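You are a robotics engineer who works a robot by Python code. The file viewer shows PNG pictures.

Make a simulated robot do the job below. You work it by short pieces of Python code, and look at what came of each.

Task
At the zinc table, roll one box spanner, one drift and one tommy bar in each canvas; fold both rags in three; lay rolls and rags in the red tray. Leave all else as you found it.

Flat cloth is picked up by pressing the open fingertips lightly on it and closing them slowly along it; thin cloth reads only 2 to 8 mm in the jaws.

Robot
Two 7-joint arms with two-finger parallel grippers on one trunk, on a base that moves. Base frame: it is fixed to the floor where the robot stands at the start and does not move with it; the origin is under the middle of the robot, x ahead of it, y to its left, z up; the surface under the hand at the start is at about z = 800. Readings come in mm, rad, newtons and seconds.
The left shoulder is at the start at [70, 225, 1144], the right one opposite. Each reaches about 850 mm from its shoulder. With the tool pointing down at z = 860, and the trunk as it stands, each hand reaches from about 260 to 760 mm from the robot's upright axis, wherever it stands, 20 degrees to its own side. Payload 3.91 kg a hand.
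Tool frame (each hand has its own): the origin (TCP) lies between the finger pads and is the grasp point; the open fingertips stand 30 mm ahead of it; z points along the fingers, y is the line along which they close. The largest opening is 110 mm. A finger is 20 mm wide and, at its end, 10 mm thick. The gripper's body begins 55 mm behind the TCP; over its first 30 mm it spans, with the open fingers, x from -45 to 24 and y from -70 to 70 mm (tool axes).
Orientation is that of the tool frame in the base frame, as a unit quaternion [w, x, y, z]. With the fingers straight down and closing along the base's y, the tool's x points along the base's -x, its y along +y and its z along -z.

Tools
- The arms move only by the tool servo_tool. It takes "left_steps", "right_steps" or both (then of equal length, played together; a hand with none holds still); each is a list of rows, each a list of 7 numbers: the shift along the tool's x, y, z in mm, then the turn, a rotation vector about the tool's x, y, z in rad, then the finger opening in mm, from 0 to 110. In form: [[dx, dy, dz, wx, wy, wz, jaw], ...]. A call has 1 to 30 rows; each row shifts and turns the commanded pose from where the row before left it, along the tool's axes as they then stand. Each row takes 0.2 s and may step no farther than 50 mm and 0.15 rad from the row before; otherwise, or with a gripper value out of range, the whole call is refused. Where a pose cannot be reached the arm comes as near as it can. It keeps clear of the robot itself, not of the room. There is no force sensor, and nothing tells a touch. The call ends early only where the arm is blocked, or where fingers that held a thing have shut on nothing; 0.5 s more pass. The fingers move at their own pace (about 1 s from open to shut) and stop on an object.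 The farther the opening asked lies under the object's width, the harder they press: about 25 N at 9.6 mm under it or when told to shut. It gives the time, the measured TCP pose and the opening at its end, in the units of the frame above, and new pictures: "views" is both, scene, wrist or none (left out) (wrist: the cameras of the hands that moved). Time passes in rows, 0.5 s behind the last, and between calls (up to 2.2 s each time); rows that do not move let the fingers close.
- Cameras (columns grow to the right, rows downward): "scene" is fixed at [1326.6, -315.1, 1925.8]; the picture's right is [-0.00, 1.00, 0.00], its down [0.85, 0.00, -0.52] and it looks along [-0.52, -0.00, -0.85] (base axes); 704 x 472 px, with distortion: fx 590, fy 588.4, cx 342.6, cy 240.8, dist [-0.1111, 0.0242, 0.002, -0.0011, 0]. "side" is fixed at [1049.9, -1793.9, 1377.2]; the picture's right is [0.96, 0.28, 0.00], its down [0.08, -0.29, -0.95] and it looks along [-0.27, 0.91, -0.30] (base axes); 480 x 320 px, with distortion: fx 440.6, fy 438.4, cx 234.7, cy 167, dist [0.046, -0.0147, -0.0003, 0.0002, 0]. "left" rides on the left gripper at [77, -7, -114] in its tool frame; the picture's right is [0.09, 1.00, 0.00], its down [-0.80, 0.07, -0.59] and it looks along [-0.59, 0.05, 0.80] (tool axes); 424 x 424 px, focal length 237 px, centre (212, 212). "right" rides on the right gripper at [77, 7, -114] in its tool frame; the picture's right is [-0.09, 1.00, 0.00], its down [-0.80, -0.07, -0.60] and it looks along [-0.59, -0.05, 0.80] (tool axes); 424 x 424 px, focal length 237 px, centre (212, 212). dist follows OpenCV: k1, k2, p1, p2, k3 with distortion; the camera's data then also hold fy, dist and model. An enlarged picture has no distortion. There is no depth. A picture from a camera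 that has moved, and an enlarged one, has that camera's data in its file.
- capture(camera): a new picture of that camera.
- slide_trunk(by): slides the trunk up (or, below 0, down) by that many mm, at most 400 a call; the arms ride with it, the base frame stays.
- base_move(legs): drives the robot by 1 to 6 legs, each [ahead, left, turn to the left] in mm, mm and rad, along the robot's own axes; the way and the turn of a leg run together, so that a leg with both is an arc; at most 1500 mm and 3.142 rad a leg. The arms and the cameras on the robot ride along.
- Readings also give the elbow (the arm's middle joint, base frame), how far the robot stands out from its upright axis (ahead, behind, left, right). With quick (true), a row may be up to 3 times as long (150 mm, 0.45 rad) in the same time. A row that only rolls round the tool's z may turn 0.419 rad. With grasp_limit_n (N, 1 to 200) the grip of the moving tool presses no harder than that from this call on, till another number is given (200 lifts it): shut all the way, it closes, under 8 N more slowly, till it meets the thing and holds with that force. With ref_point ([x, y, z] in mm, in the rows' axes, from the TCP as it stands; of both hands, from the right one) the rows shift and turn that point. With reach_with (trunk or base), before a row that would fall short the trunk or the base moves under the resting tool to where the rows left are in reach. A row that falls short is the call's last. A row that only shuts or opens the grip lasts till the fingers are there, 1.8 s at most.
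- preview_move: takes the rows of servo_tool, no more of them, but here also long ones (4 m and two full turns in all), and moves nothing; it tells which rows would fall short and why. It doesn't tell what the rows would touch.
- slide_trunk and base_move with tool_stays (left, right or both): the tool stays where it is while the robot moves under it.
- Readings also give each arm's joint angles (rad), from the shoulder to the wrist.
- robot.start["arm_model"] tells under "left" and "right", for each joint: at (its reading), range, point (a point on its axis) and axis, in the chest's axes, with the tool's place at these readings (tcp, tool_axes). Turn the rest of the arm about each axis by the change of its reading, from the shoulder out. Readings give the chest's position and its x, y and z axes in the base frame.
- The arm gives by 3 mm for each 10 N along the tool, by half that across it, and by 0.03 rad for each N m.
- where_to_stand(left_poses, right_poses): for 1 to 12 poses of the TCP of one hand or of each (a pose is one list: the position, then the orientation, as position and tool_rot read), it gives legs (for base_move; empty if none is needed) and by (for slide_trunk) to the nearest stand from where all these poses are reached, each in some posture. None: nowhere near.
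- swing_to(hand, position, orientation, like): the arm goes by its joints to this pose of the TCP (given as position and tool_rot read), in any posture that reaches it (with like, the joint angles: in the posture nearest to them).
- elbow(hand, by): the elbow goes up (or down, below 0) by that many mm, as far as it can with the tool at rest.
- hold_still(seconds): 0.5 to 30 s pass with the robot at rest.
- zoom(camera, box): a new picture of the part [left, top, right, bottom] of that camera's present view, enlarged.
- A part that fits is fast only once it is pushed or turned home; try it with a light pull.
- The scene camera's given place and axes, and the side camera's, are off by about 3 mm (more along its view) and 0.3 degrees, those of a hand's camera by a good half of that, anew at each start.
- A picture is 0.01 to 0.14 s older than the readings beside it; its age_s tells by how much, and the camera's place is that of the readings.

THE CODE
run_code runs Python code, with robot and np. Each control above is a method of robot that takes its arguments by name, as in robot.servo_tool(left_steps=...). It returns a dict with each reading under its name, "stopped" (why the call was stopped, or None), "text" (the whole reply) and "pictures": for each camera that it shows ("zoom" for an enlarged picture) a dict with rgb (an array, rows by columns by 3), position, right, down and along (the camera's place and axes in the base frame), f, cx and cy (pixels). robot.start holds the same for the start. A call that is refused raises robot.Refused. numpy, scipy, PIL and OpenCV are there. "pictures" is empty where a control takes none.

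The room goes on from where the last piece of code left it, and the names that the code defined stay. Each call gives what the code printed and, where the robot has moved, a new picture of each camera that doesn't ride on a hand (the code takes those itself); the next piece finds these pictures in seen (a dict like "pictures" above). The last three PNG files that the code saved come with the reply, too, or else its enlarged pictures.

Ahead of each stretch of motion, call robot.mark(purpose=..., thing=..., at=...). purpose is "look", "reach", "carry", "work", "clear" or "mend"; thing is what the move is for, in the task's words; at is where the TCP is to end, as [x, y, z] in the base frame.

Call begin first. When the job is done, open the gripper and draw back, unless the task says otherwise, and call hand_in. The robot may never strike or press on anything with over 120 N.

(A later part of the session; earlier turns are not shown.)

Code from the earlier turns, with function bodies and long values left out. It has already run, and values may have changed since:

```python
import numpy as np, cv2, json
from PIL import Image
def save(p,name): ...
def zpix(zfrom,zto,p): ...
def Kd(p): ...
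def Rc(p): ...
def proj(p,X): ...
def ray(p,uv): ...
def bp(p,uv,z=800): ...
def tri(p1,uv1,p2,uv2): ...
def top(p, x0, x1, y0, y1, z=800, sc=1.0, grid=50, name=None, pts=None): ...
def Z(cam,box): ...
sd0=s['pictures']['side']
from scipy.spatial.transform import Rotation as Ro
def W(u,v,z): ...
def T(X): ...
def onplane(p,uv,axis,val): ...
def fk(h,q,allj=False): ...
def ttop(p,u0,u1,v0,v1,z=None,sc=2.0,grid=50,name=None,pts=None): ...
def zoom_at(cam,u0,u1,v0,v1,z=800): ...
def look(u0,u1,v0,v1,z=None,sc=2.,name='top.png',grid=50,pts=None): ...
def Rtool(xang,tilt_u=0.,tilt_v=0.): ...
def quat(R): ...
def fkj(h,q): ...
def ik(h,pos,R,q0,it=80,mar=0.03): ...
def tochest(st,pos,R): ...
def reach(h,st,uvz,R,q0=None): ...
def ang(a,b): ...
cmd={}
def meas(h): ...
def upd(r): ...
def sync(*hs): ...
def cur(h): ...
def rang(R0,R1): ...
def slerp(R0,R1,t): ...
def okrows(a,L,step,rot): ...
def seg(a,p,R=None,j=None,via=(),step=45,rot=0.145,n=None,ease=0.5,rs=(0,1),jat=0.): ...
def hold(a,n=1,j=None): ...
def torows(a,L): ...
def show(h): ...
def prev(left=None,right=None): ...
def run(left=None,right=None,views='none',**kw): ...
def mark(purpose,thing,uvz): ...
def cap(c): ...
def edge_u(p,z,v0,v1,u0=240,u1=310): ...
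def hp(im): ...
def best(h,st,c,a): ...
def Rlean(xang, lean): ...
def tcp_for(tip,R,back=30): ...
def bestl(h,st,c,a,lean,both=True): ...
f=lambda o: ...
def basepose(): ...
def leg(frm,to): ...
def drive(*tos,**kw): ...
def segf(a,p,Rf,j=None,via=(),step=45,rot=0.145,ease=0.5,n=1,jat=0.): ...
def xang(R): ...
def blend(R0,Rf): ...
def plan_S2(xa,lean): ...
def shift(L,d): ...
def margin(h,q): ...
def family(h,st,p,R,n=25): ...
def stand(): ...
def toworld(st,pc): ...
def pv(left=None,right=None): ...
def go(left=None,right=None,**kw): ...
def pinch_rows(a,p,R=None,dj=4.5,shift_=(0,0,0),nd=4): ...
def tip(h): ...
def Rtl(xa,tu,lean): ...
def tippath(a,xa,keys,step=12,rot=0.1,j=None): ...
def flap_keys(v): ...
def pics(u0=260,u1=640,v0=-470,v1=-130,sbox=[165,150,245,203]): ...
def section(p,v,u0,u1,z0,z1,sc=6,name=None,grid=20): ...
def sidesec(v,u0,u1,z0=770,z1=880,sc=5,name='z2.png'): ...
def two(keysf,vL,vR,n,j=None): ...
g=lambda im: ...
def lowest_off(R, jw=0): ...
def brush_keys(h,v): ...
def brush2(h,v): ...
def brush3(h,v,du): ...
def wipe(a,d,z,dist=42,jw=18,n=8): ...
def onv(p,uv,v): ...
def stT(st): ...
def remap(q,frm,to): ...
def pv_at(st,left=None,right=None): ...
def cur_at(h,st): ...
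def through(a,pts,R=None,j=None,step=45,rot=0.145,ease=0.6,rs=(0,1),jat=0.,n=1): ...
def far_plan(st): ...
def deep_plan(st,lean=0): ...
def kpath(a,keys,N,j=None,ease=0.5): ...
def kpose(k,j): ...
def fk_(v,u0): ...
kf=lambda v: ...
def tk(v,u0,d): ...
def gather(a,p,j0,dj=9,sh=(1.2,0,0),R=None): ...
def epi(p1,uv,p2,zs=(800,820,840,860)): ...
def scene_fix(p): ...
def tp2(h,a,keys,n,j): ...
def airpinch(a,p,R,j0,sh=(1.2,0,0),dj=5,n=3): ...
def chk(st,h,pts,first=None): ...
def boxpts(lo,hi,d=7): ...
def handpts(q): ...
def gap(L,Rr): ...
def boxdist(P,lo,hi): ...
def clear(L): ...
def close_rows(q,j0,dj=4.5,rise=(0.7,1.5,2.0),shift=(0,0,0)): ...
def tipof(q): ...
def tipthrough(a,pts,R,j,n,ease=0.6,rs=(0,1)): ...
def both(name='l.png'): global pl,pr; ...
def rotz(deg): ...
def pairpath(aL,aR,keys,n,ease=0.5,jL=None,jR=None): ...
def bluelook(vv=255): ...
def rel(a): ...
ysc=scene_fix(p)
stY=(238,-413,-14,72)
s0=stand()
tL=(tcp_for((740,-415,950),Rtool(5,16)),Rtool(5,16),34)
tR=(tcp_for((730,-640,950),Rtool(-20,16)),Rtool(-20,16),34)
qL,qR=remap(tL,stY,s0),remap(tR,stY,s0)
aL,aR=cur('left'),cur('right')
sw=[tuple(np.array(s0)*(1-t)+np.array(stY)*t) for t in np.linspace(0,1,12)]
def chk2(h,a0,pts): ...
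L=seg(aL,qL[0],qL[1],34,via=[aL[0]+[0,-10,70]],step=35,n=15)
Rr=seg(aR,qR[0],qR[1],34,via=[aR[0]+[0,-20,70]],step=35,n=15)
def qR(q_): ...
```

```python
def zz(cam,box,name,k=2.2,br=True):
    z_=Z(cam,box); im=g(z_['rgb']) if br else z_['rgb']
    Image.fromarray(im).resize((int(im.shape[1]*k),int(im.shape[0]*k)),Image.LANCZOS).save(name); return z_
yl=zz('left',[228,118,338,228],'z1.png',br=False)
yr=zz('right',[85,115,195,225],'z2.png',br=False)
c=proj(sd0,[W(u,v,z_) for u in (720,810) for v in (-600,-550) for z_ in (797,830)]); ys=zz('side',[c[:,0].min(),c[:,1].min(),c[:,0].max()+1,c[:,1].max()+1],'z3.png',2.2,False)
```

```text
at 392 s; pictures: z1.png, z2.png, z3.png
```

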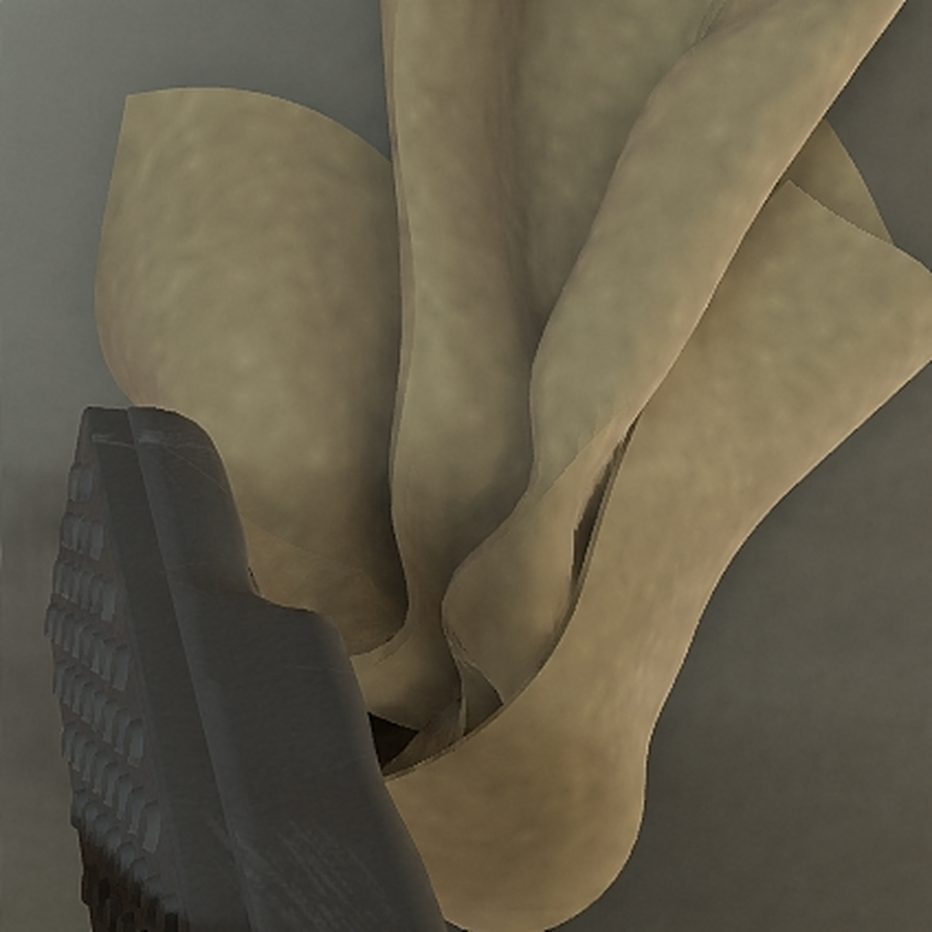

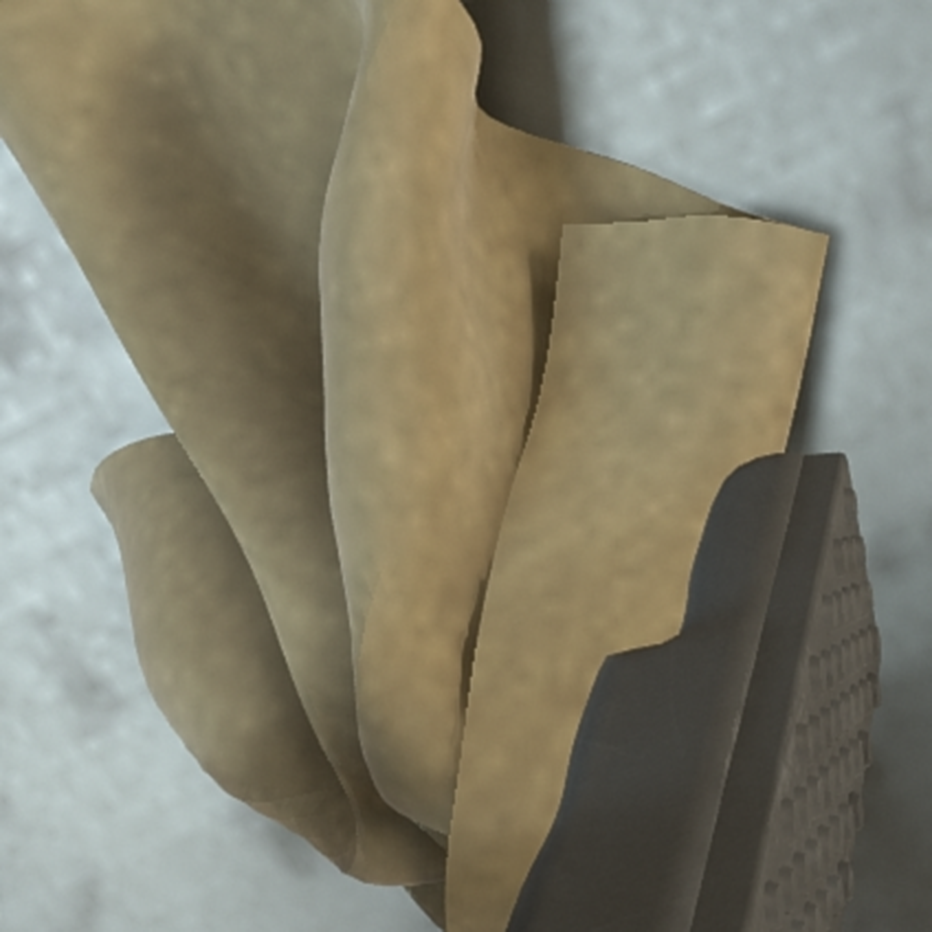

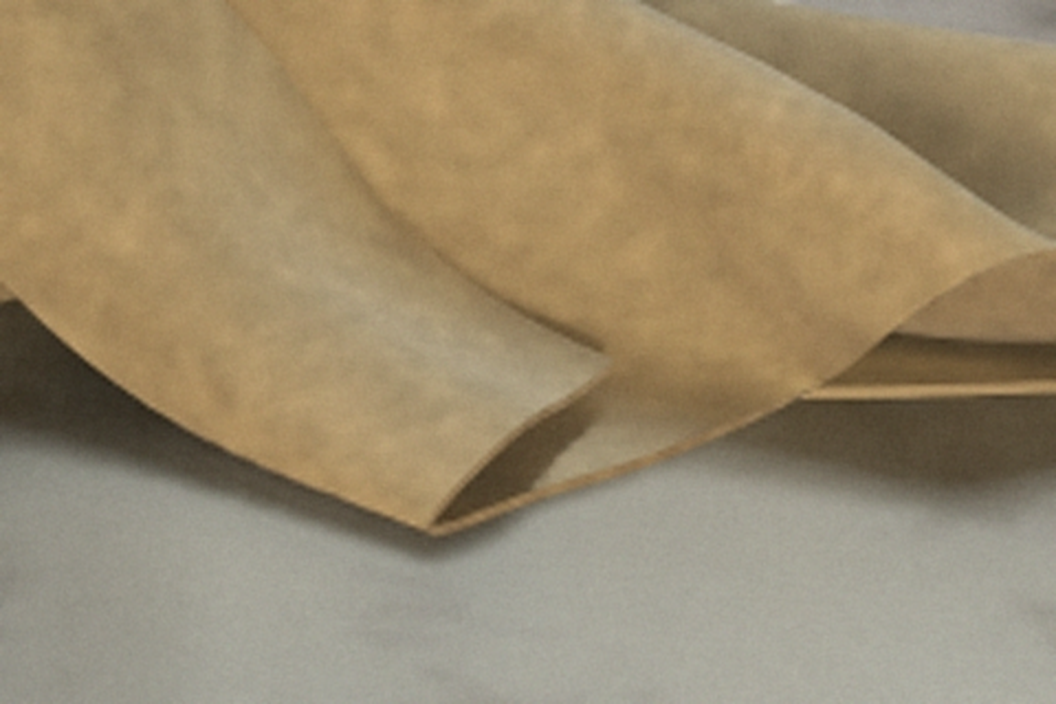

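```python
ttop(yr,720,820,-620,-520,803,8,10,'top.png')
pP=tri(yr,np.array([829,235])/2.2,ysc,np.array([352,537])/2); print(T(pP[0]).round(1),pP[1])
pC=tri(yr,np.array([563,225])/2.2,ysc,np.array([517,579])/2); print(T(pC[0]).round(1),pC[1])
```

```text
[ 754.4 -591.1  793.7] 1.249081811767132
[ 772.8 -554.8  798.2] 1.5479281894095398
at 392 s; pictures: top.png
```

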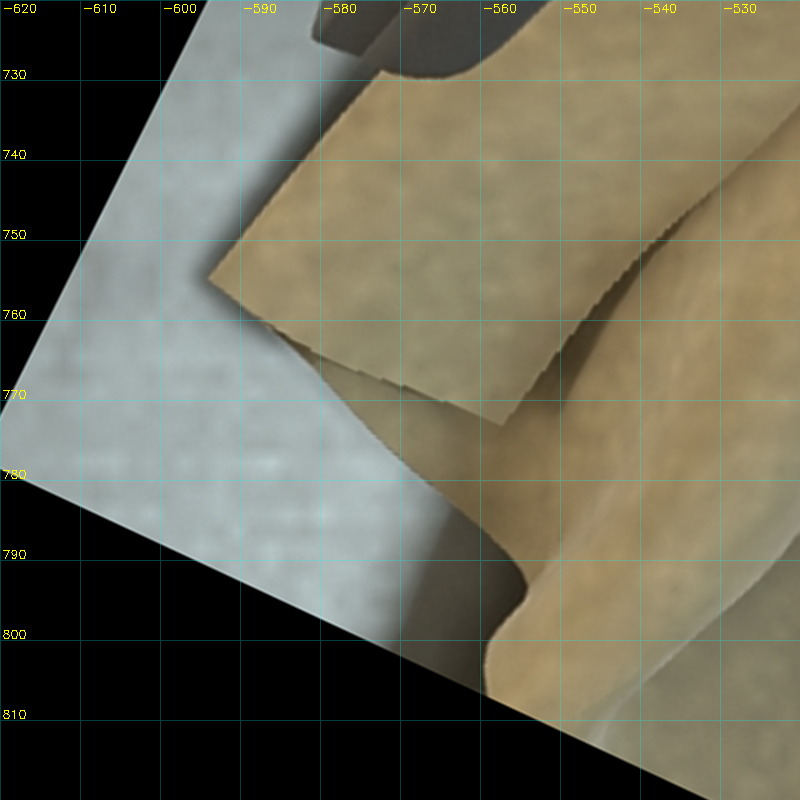

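```python
aL,aR=cur('left'),cur('right'); RP=Rtool(-38)
Rr=seg(aR,(757.7,-572.6,846),RP,29,via=[(750,-590,930)],step=30,n=8)
Rr+=seg(Rr[-1],(757.7,-572.6,830.2),step=14,n=3,ease=0.9); Rr+=hold(Rr[-1],1)
Rr+=close_rows(Rr[-1],29,4.0)
RC=Rtl(18,0,8)
L=seg(aL,tcp_for((838,-445,900),RC),RC,32,step=30,n=9)
print(gap(L,Rr),clear(L),pv(L,Rr))
```

```text
[57, 40, 22, 6, 2, 2, 12, 11, 15, 15, 15, 15, 15, 15, 15, 15, 15, 15, 15, 15] {'sign': 68, 'near': 132, 'far': 114, 'lw': 498, 'rw': 89} every row is in reach
at 392 s; pictures: scene, side
```

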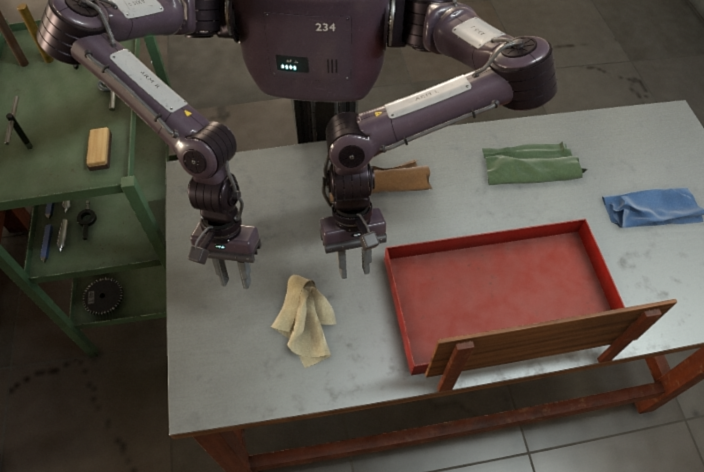

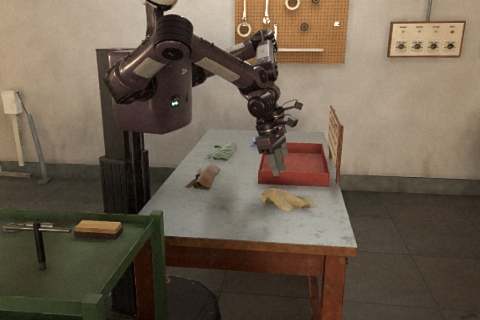

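```python
Rr=seg(aR,(757.7,-572.6,848),RP,29,via=[(745,-612,900)],step=30,n=8)
Rr+=seg(Rr[-1],(757.7,-572.6,830.2),step=14,n=3,ease=0.9); Rr+=hold(Rr[-1],1)
Rr+=close_rows(Rr[-1],29,4.0)
L=seg(aL,tcp_for((828,-418,925),RC),RC,32,step=30,n=7)
print(gap(L,Rr),clear(L))
if min(gap(L,Rr))>15:
    mark('reach','yellow rag',Rr[-1][0])
    go(L,Rr)
    both()
```

```text
[62, 52, 43, 37, 32, 31, 37, 30, 30, 30, 30, 30, 30, 30, 30, 30, 30, 30, 30, 30] {'sign': 50, 'near': 133, 'far': 118, 'lw': 493, 'rw': 85}
left uvz [ 823.8 -420.3  954.9] err [-0.2 -1.   0.2] rerr 0.003 w 33.0 q [ 1.87  0.38 -2.04  1.41 -1.26  0.18  0.02]
right uvz [ 758.1 -573.6  832.7] err [ 0.4 -1.   0.5] rerr 0.009 w 1.7 q [ 1.66  0.03 -2.21  1.16 -1.    0.33  0.02]
at 398 s; pictures: scene, side, l.png
```

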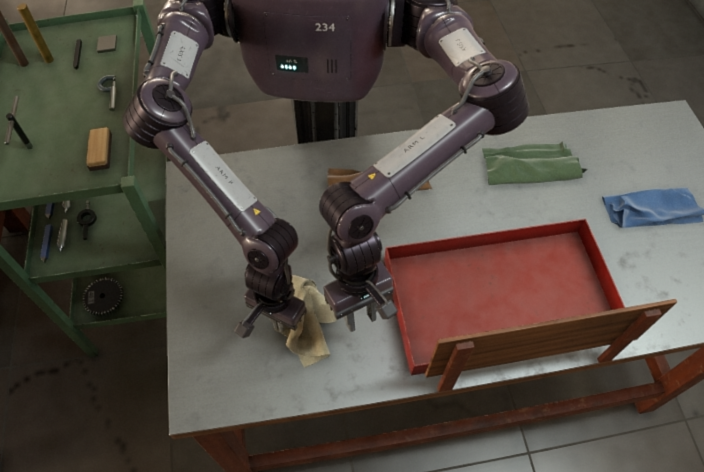

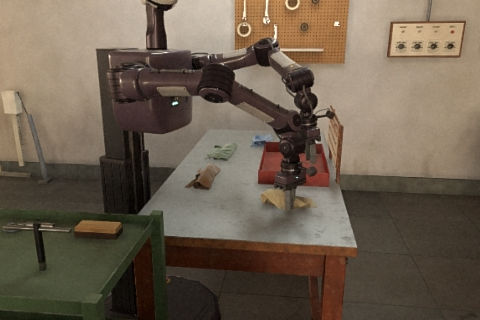

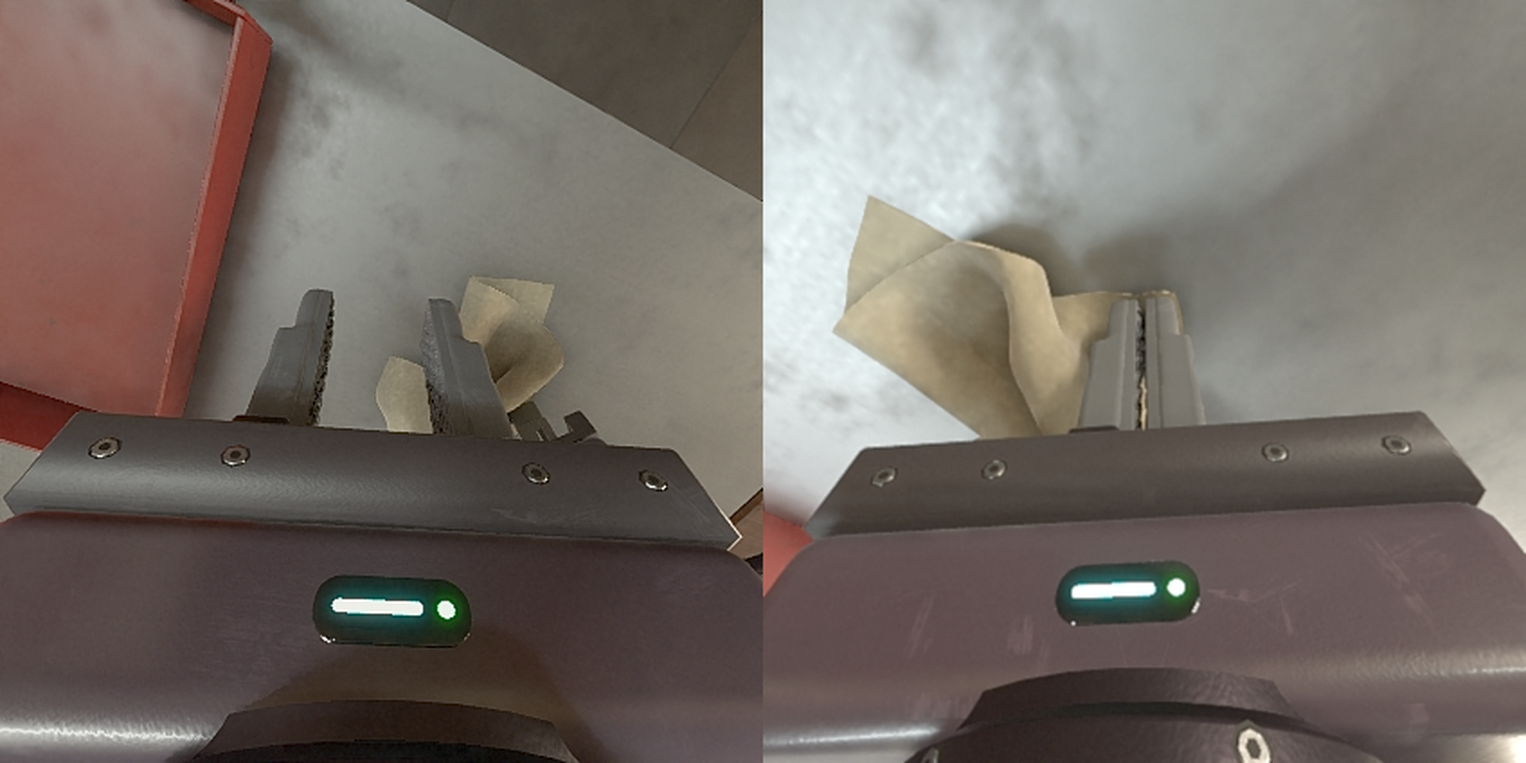

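```python
z_=zz('right',[160,145,260,245],'z1.png',2)
c=proj(sd0,[W(u,v,z_) for u in (700,830) for v in (-600,-550) for z_ in (797,850)]); ys=zz('side',[c[:,0].min(),c[:,1].min(),c[:,0].max()+1,c[:,1].max()+1],'z3.png',2.2,False)
```

```text
at 398 s; pictures: z1.png, z3.png
```

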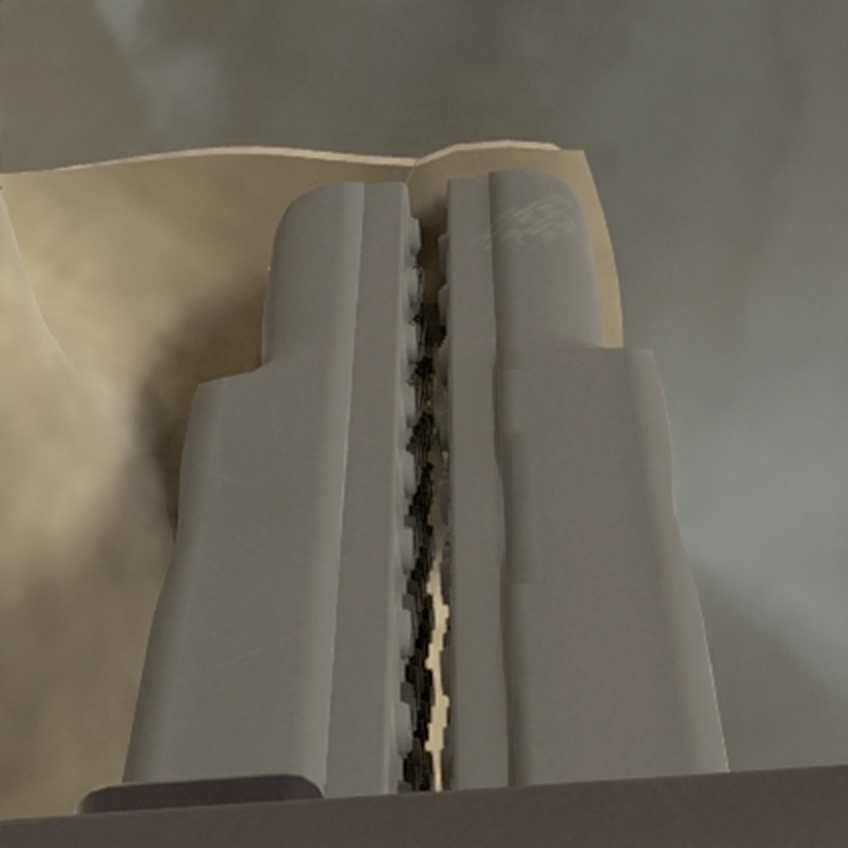

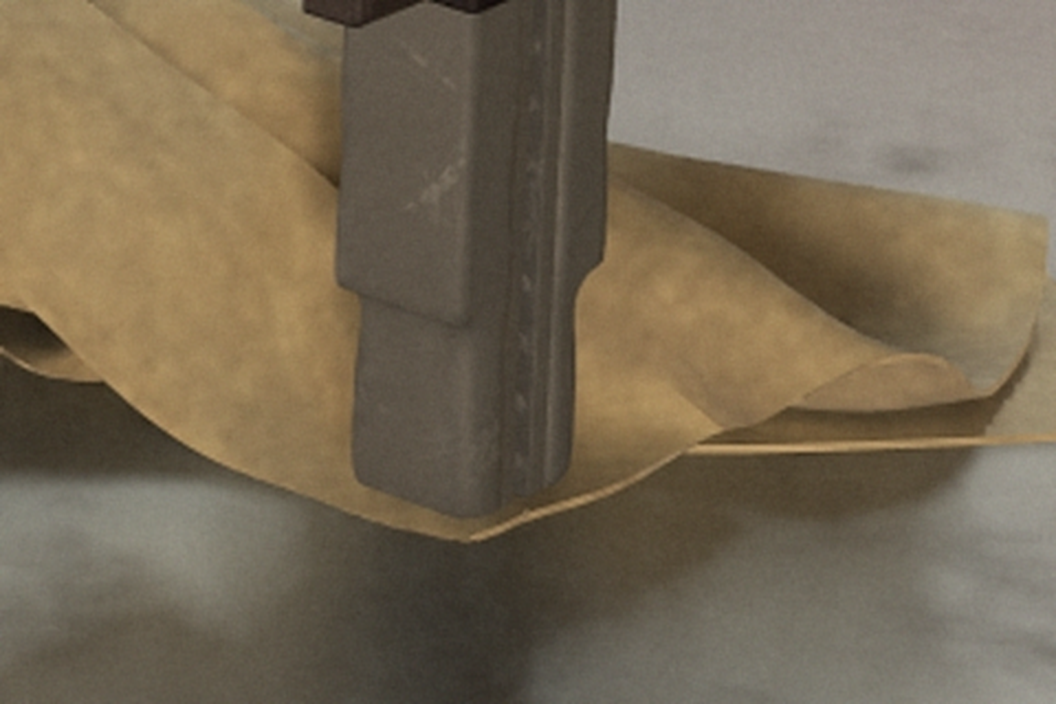

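```python
aL,aR=cur('left'),cur('right')
RP=Rtool(-55)
Rr=tipthrough(aR,[(755,-574,822),(735,-582,858),(708,-585,872)],RP,1.0,9)
print(gap([aL],Rr))
mark('work','yellow rag',Rr[-1][0])
go(None,Rr)
both()
def ylook(u0=640,u1=900,v0=-680,v1=-400,z=803,sc=3):
    p_=zoom_at('scene',u0,u1,v0,v1); ttop(scene_fix(p_),u0,u1,v0,v1,z,sc,20,'top.png'); return scene_fix(p_)
ysc=ylook()
sidesec(-560,620,900,780,920,4)
```

```text
[30, 31, 33, 26, 25, 31, 37, 43, 48]
right uvz [ 707.6 -586.6  902.3] err [-0.4 -1.6  0.3] rerr 0.005 w 1.7 q [ 1.79  0.26 -2.05  1.52 -1.16  0.23  0.39]
at 400 s; pictures: scene, side, l.png, top.png, z2.png
```

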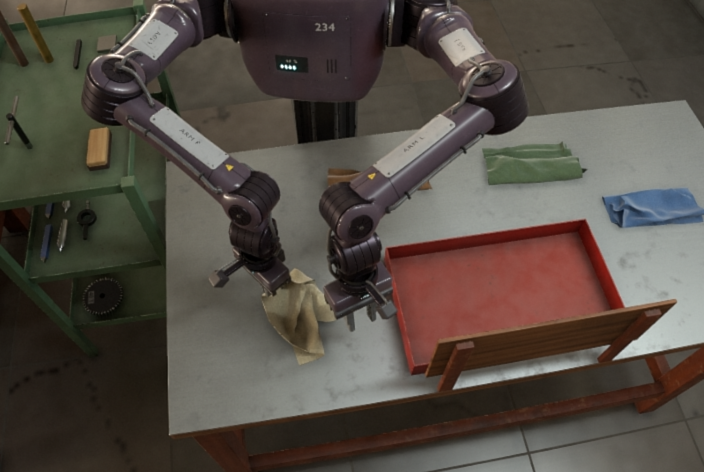

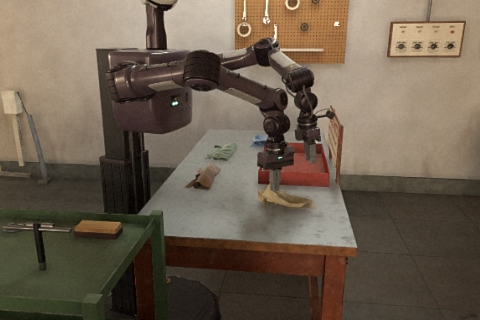

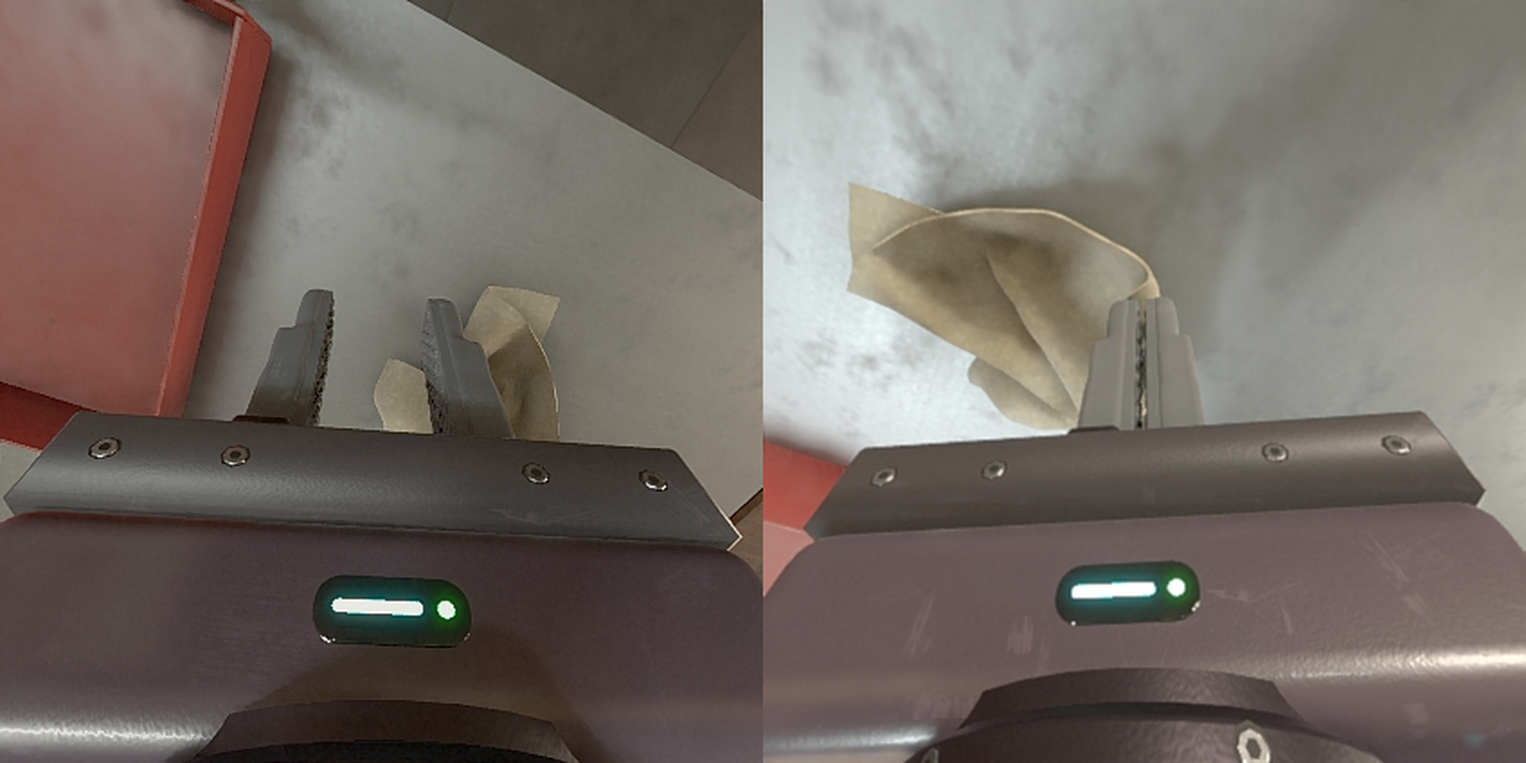

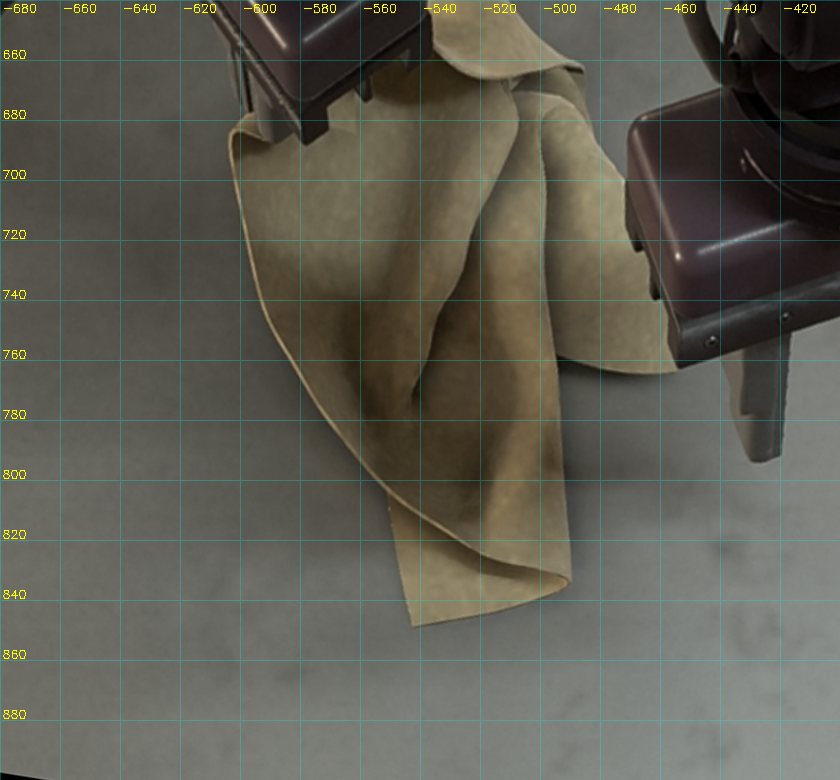

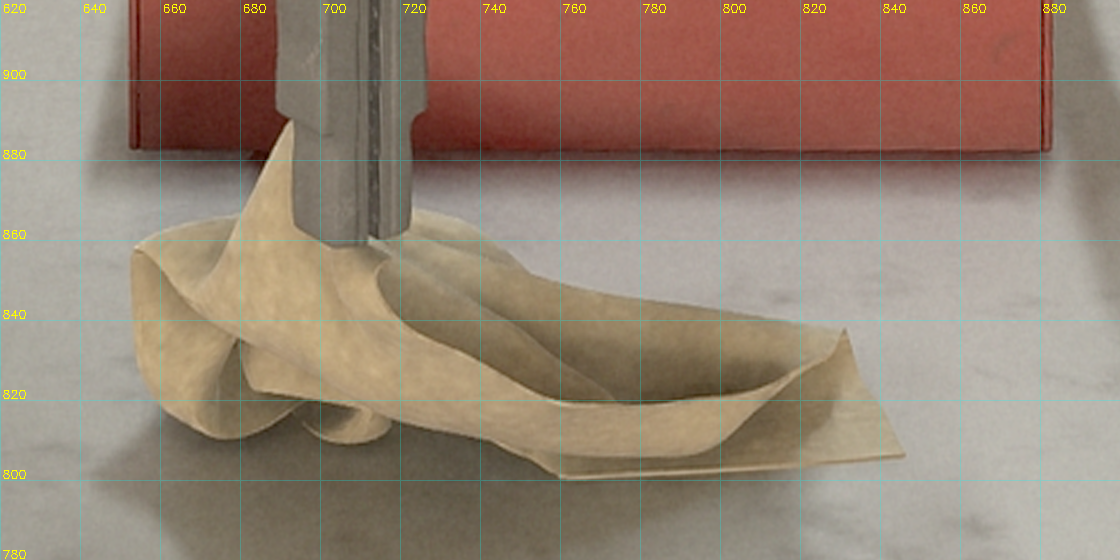

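```python
aL,aR=cur('left'),cur('right')
RP=Rtool(-62); RC=Rtl(12,0,6)
Rr=seg(aR,tcp_for((668,-588,898),RP),RP,1.0,n=6)
L=seg(aL,tcp_for((828,-520,868),RC),RC,32,via=[(838,-470,945)],step=28,n=8)
print(gap(L,Rr))
if min(gap(L,Rr))>15:
    mark('reach','yellow rag',L[-1][0])
    go(L,Rr)
    both()
    zl=Z('left',[130,70,310,250]); q=dict(zl); q['rgb']=g(zl['rgb']); ttop(q,760,880,-590,-470,802,6.5,10,'top.png')
    sidesec(-560,620,900,780,920,4)
```

```text
[47, 46, 45, 44, 45, 45, 40, 36]
left uvz [ 825.9 -520.6  898. ] err [1.  0.  0.2] rerr 0.006 w 33.0 q [ 1.7   0.03 -2.07  1.01 -1.2   0.26 -0.09]
right uvz [ 668.1 -589.7  928.2] err [ 0.1 -1.7  0.2] rerr 0.006 w 1.7 q [ 1.85  0.36 -2.    1.73 -1.2   0.21  0.6 ]
at 403 s; pictures: scene, side, l.png, top.png, z2.png
```

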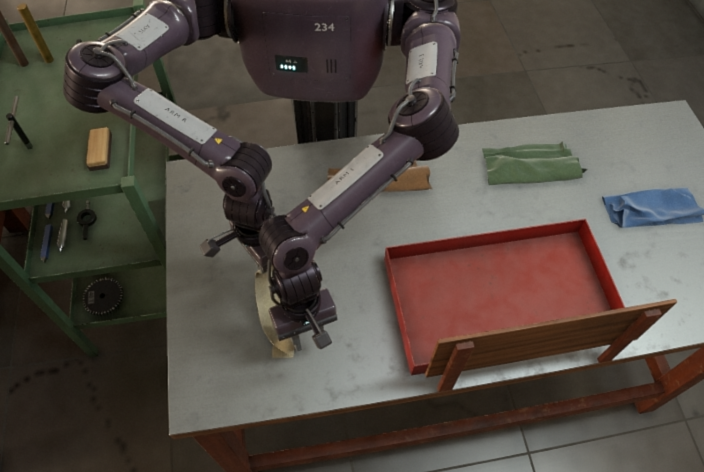

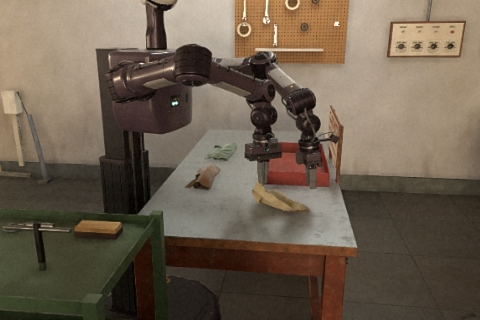

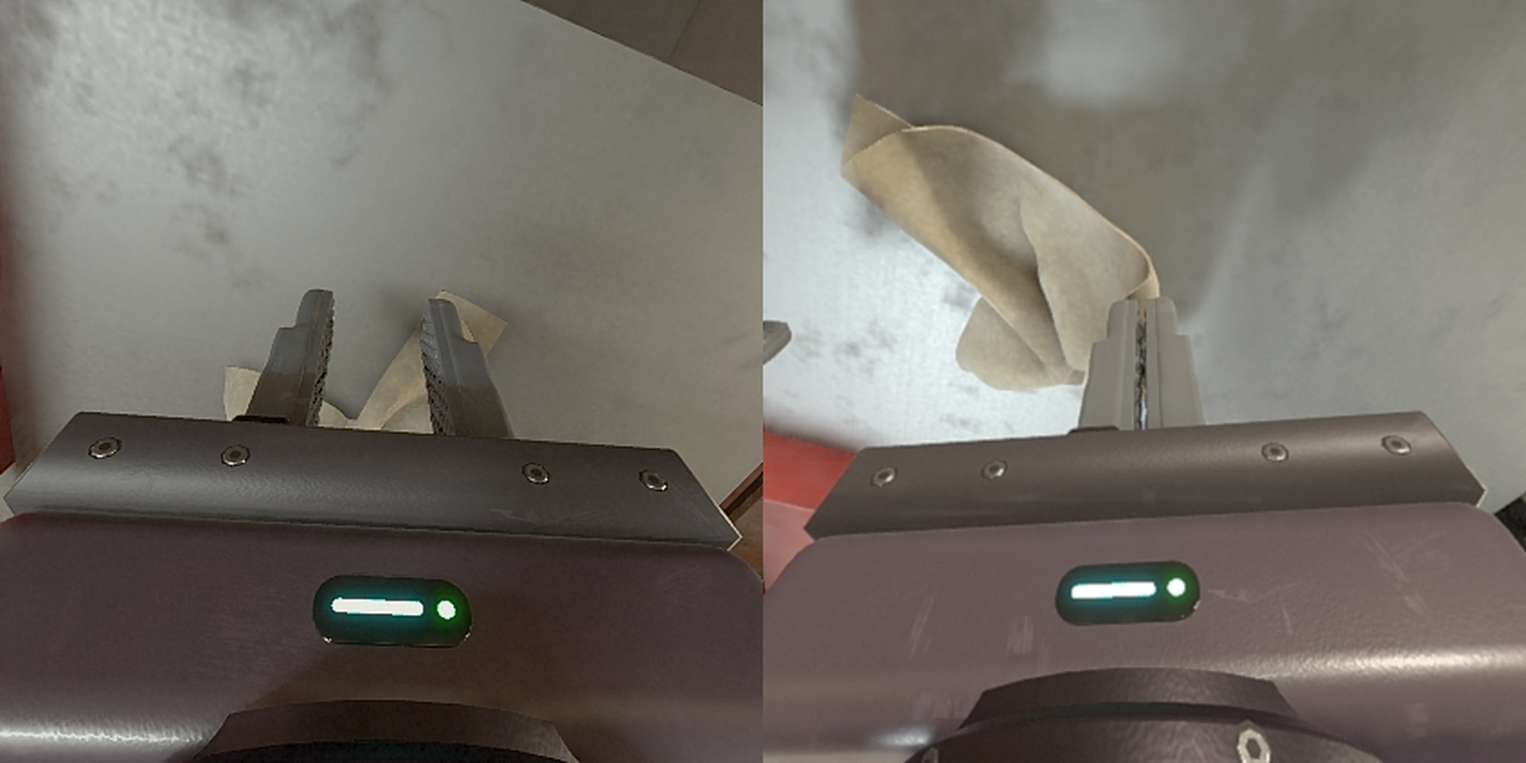

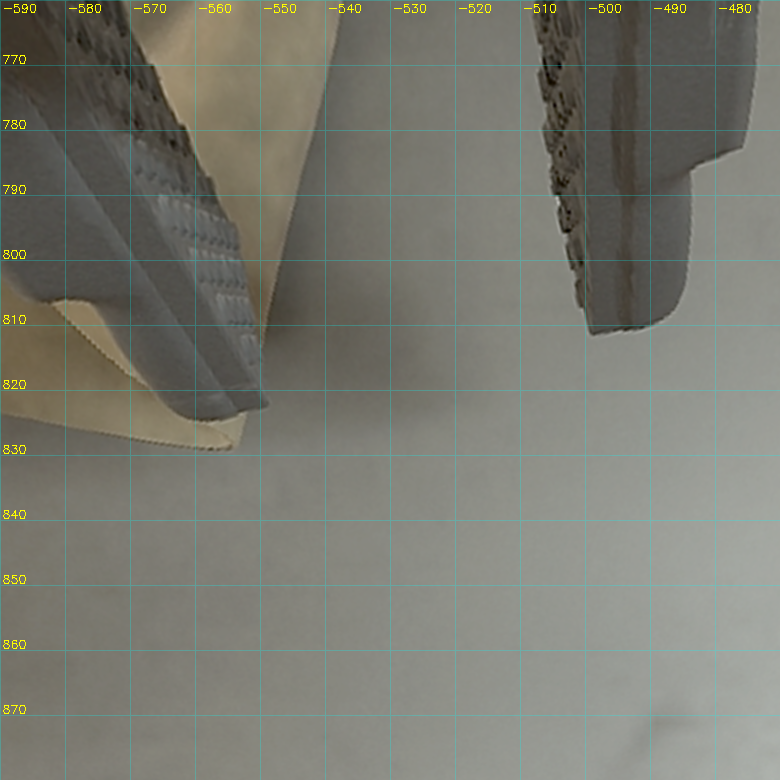

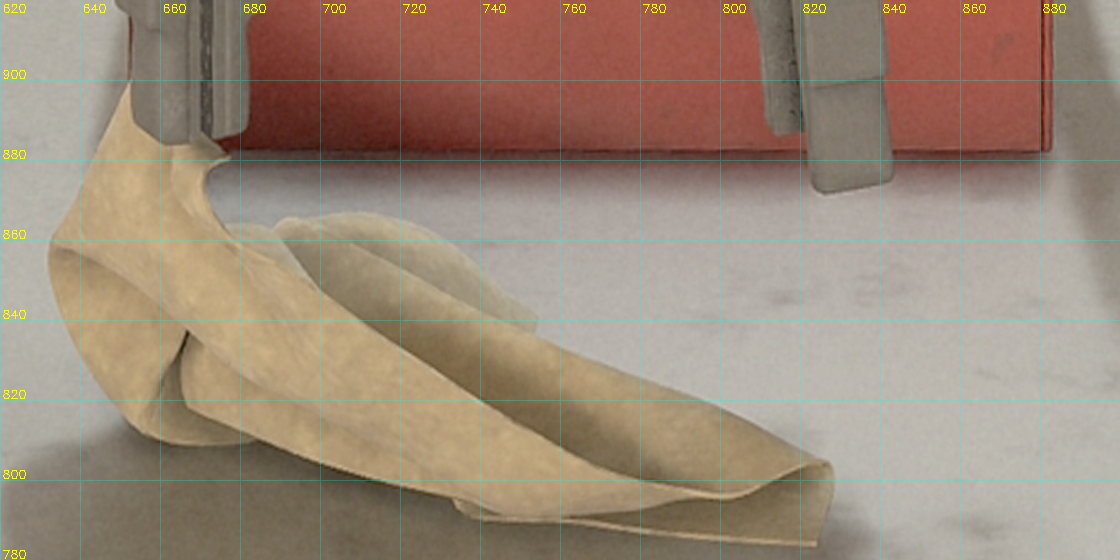

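```python
zr=Z('right',[30,35,150,155]); q=dict(zr); q['rgb']=g(zr['rgb']); ttop(q,740,850,-630,-520,805,7,10,'top.png')
zl=Z('left',[190,140,300,250]); q=dict(zl); q['rgb']=g(zl['rgb']); ttop(q,740,850,-630,-520,805,7,10,'z1.png')
```

```text
at 403 s; pictures: top.png, z1.png
```

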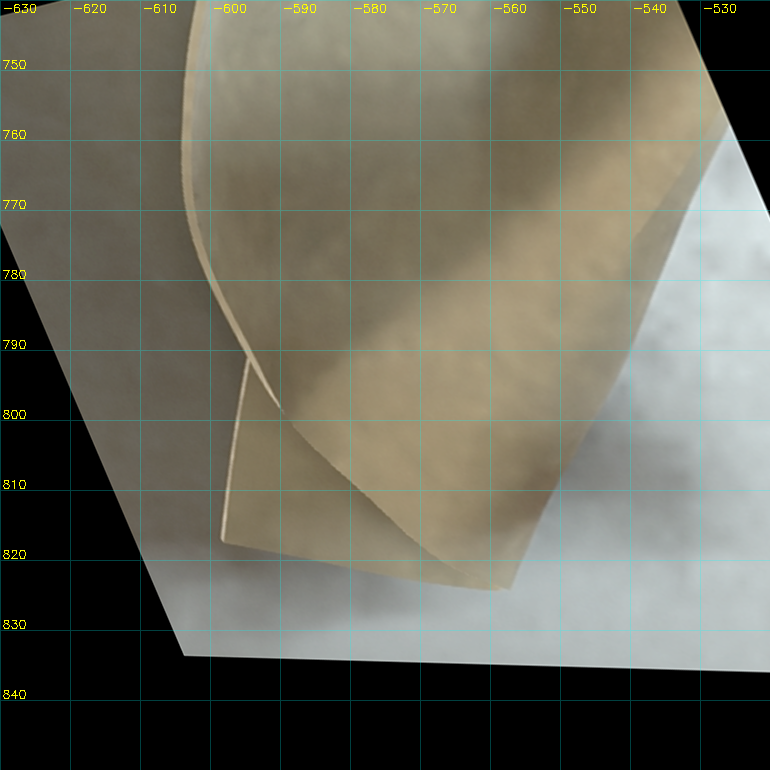

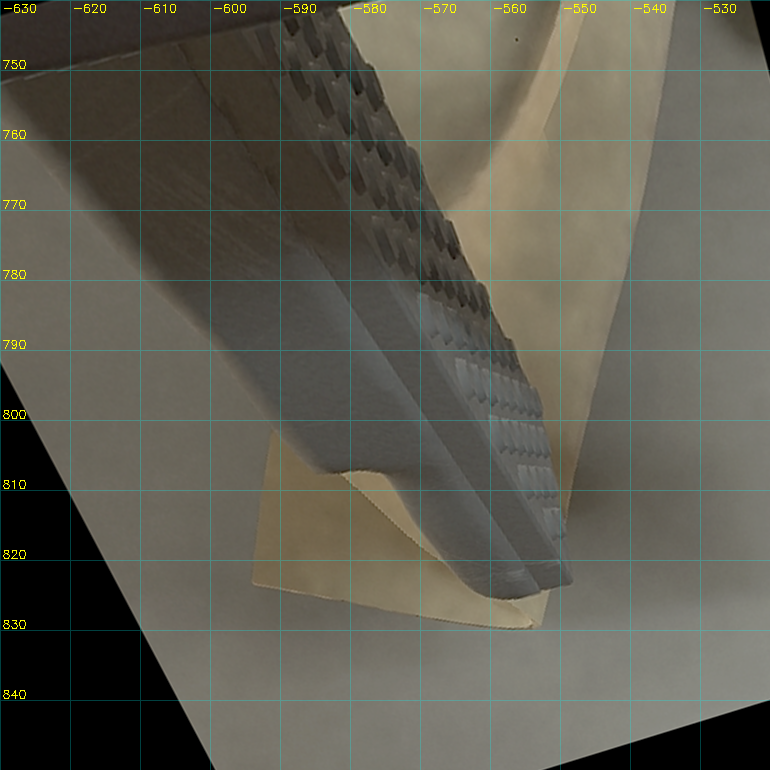

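```python
aL,aR=cur('left'),cur('right'); RQ=Rtool(-14)
L=seg(aL,(802,-567.5,850),RQ,32,via=[(812,-555,893)],step=22,n=5)
L+=seg(L[-1],(802,-567.5,830.2),step=14,n=3,ease=0.9); L+=hold(L[-1],1)
L+=close_rows(L[-1],32,4.0)
RP=Rtool(-62,6)
Rr=seg(aR,tcp_for((664,-588,898),RP),RP,1.0,n=3)
print(gap(L,Rr),pv(L,Rr))
```

```text
[35, 32, 30, 29, 27, 27, 27, 27, 27, 27, 27, 27, 27, 27, 27, 28, 28, 28] every row is in reach
at 403 s; pictures: scene, side
```

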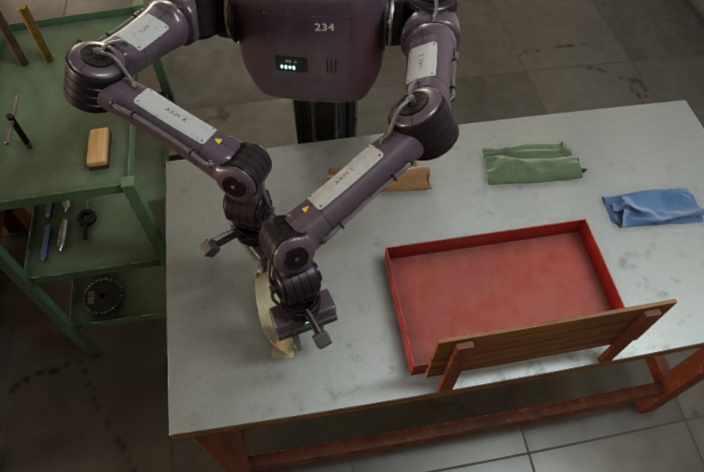

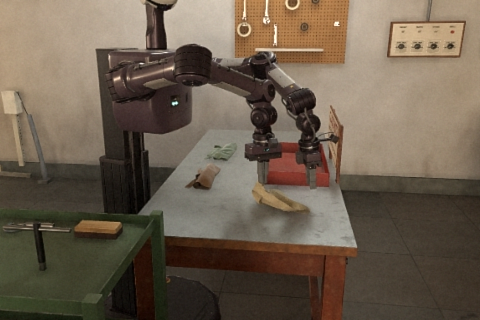

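```python
print(gap(L,[aR]))
assert min(gap(L,[aR]))>10
mark('reach','yellow rag',L[-1][0])
go(L)
both()
sidesec(-570,620,900,780,920,4)
```

```text
[30, 22, 17, 15, 15, 15, 15, 15, 15, 15, 15, 15, 15, 15, 15, 15, 15, 15]
left uvz [ 802.4 -568.2  832.6] err [ 0.4 -0.7  0.4] rerr 0.003 w 2.5 q [ 1.56 -0.2  -2.24  0.71 -1.08  0.47 -0.52]
at 409 s; pictures: scene, side, l.png, z2.png
```

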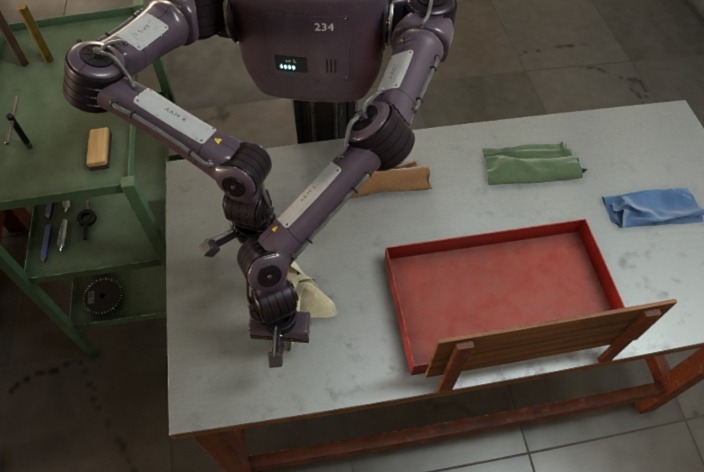

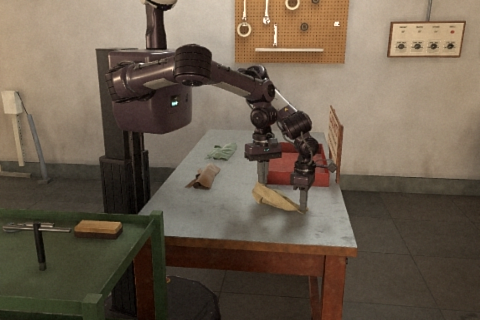

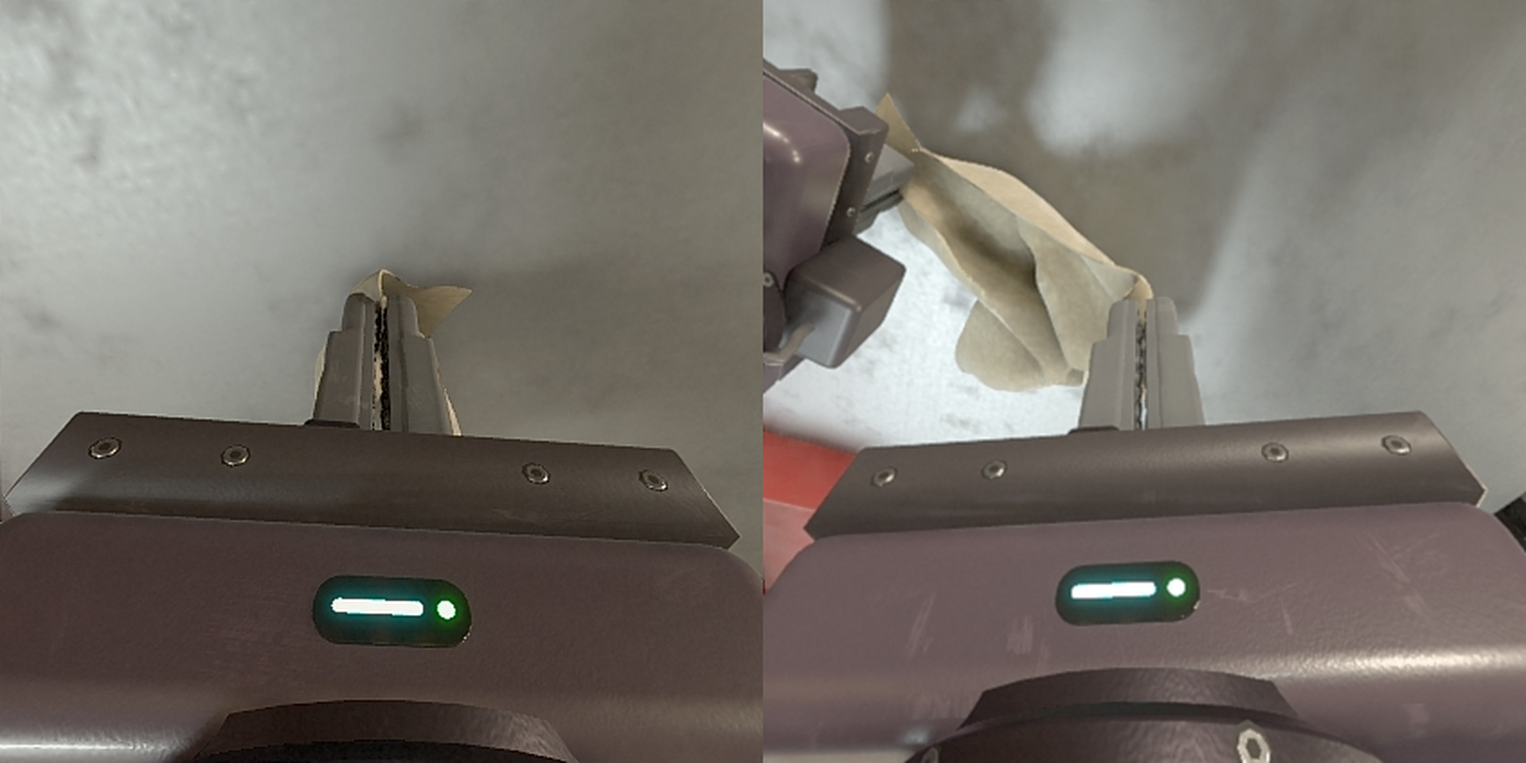

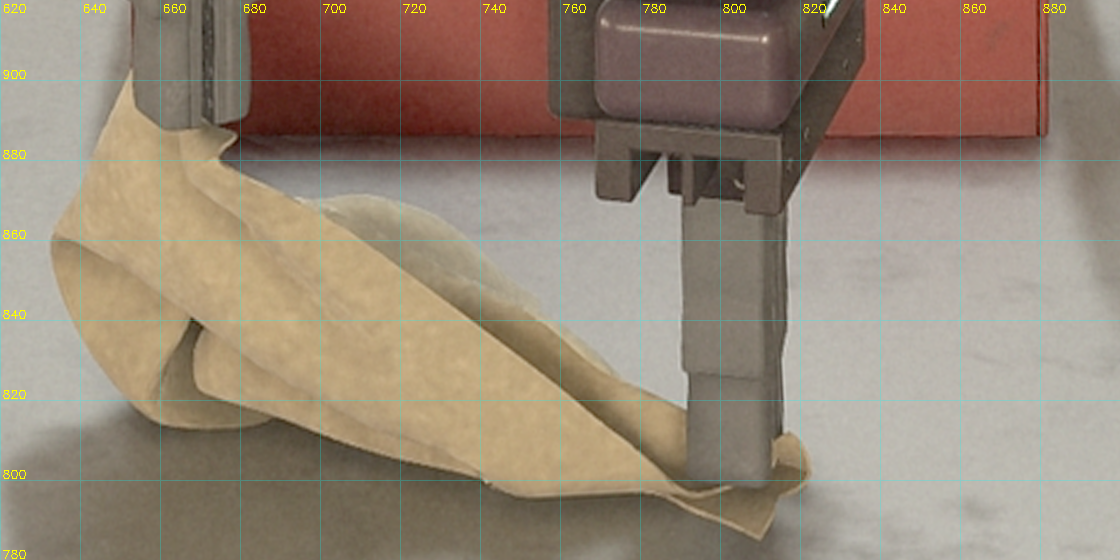

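```python
aL,aR=cur('left'),cur('right')
RL=Rtool(-65)@Ro.from_rotvec([0,0,0]).as_matrix(); RR=Rtool(-65)
e_=np.array([np.cos(np.radians(25)),np.sin(np.radians(25)),0]); M=np.array([665,-505,1080.])
n=18
L=tipthrough(aL,[(802,-566,835),(795,-545,920),(770,-500,1020),tuple(M+81*e_)],RL,1.0,n,rs=(0.1,0.8))
Rr=tipthrough(aR,[(660,-587,915),(640,-580,960),(612,-558,1035),tuple(M-81*e_)],RR,1.0,n)
# keep the span at or just under its taut length
def fixspan(L,Rr,s0,s1):
    o1,o2=[],[]
    for i,(a,b) in enumerate(zip(L,Rr)):
        s=s0+(s1-s0)*min(1,(i+1)/4); ta,tb=tipof(a),tipof(b); d=ta-tb; d*=s/np.linalg.norm(d)
        o1.append(a); o2.append((tcp_for(ta-d,b[1]),b[1],b[2]))
    return o1,o2
L,Rr=fixspan(L,Rr,166,162)
print(okrows(aL,L,45,0.145),okrows(aR,Rr,45,0.145),gap(L,Rr),pv(L,Rr))
print([tipof(b).round().tolist() for b in Rr[:6]])
```

```text
True True [16, 18, 18, 18, 17, 12, 8, 3, 3, 6, 10, 13, 16, 20, 21, 22, 22, 21] every row is in reach
[[666.0, -588.0, 903.0], [664.0, -587.0, 909.0], [662.0, -586.0, 917.0], [659.0, -585.0, 926.0], [654.0, -583.0, 937.0], [650.0, -581.0, 949.0]]
at 409 s; pictures: scene, side
```

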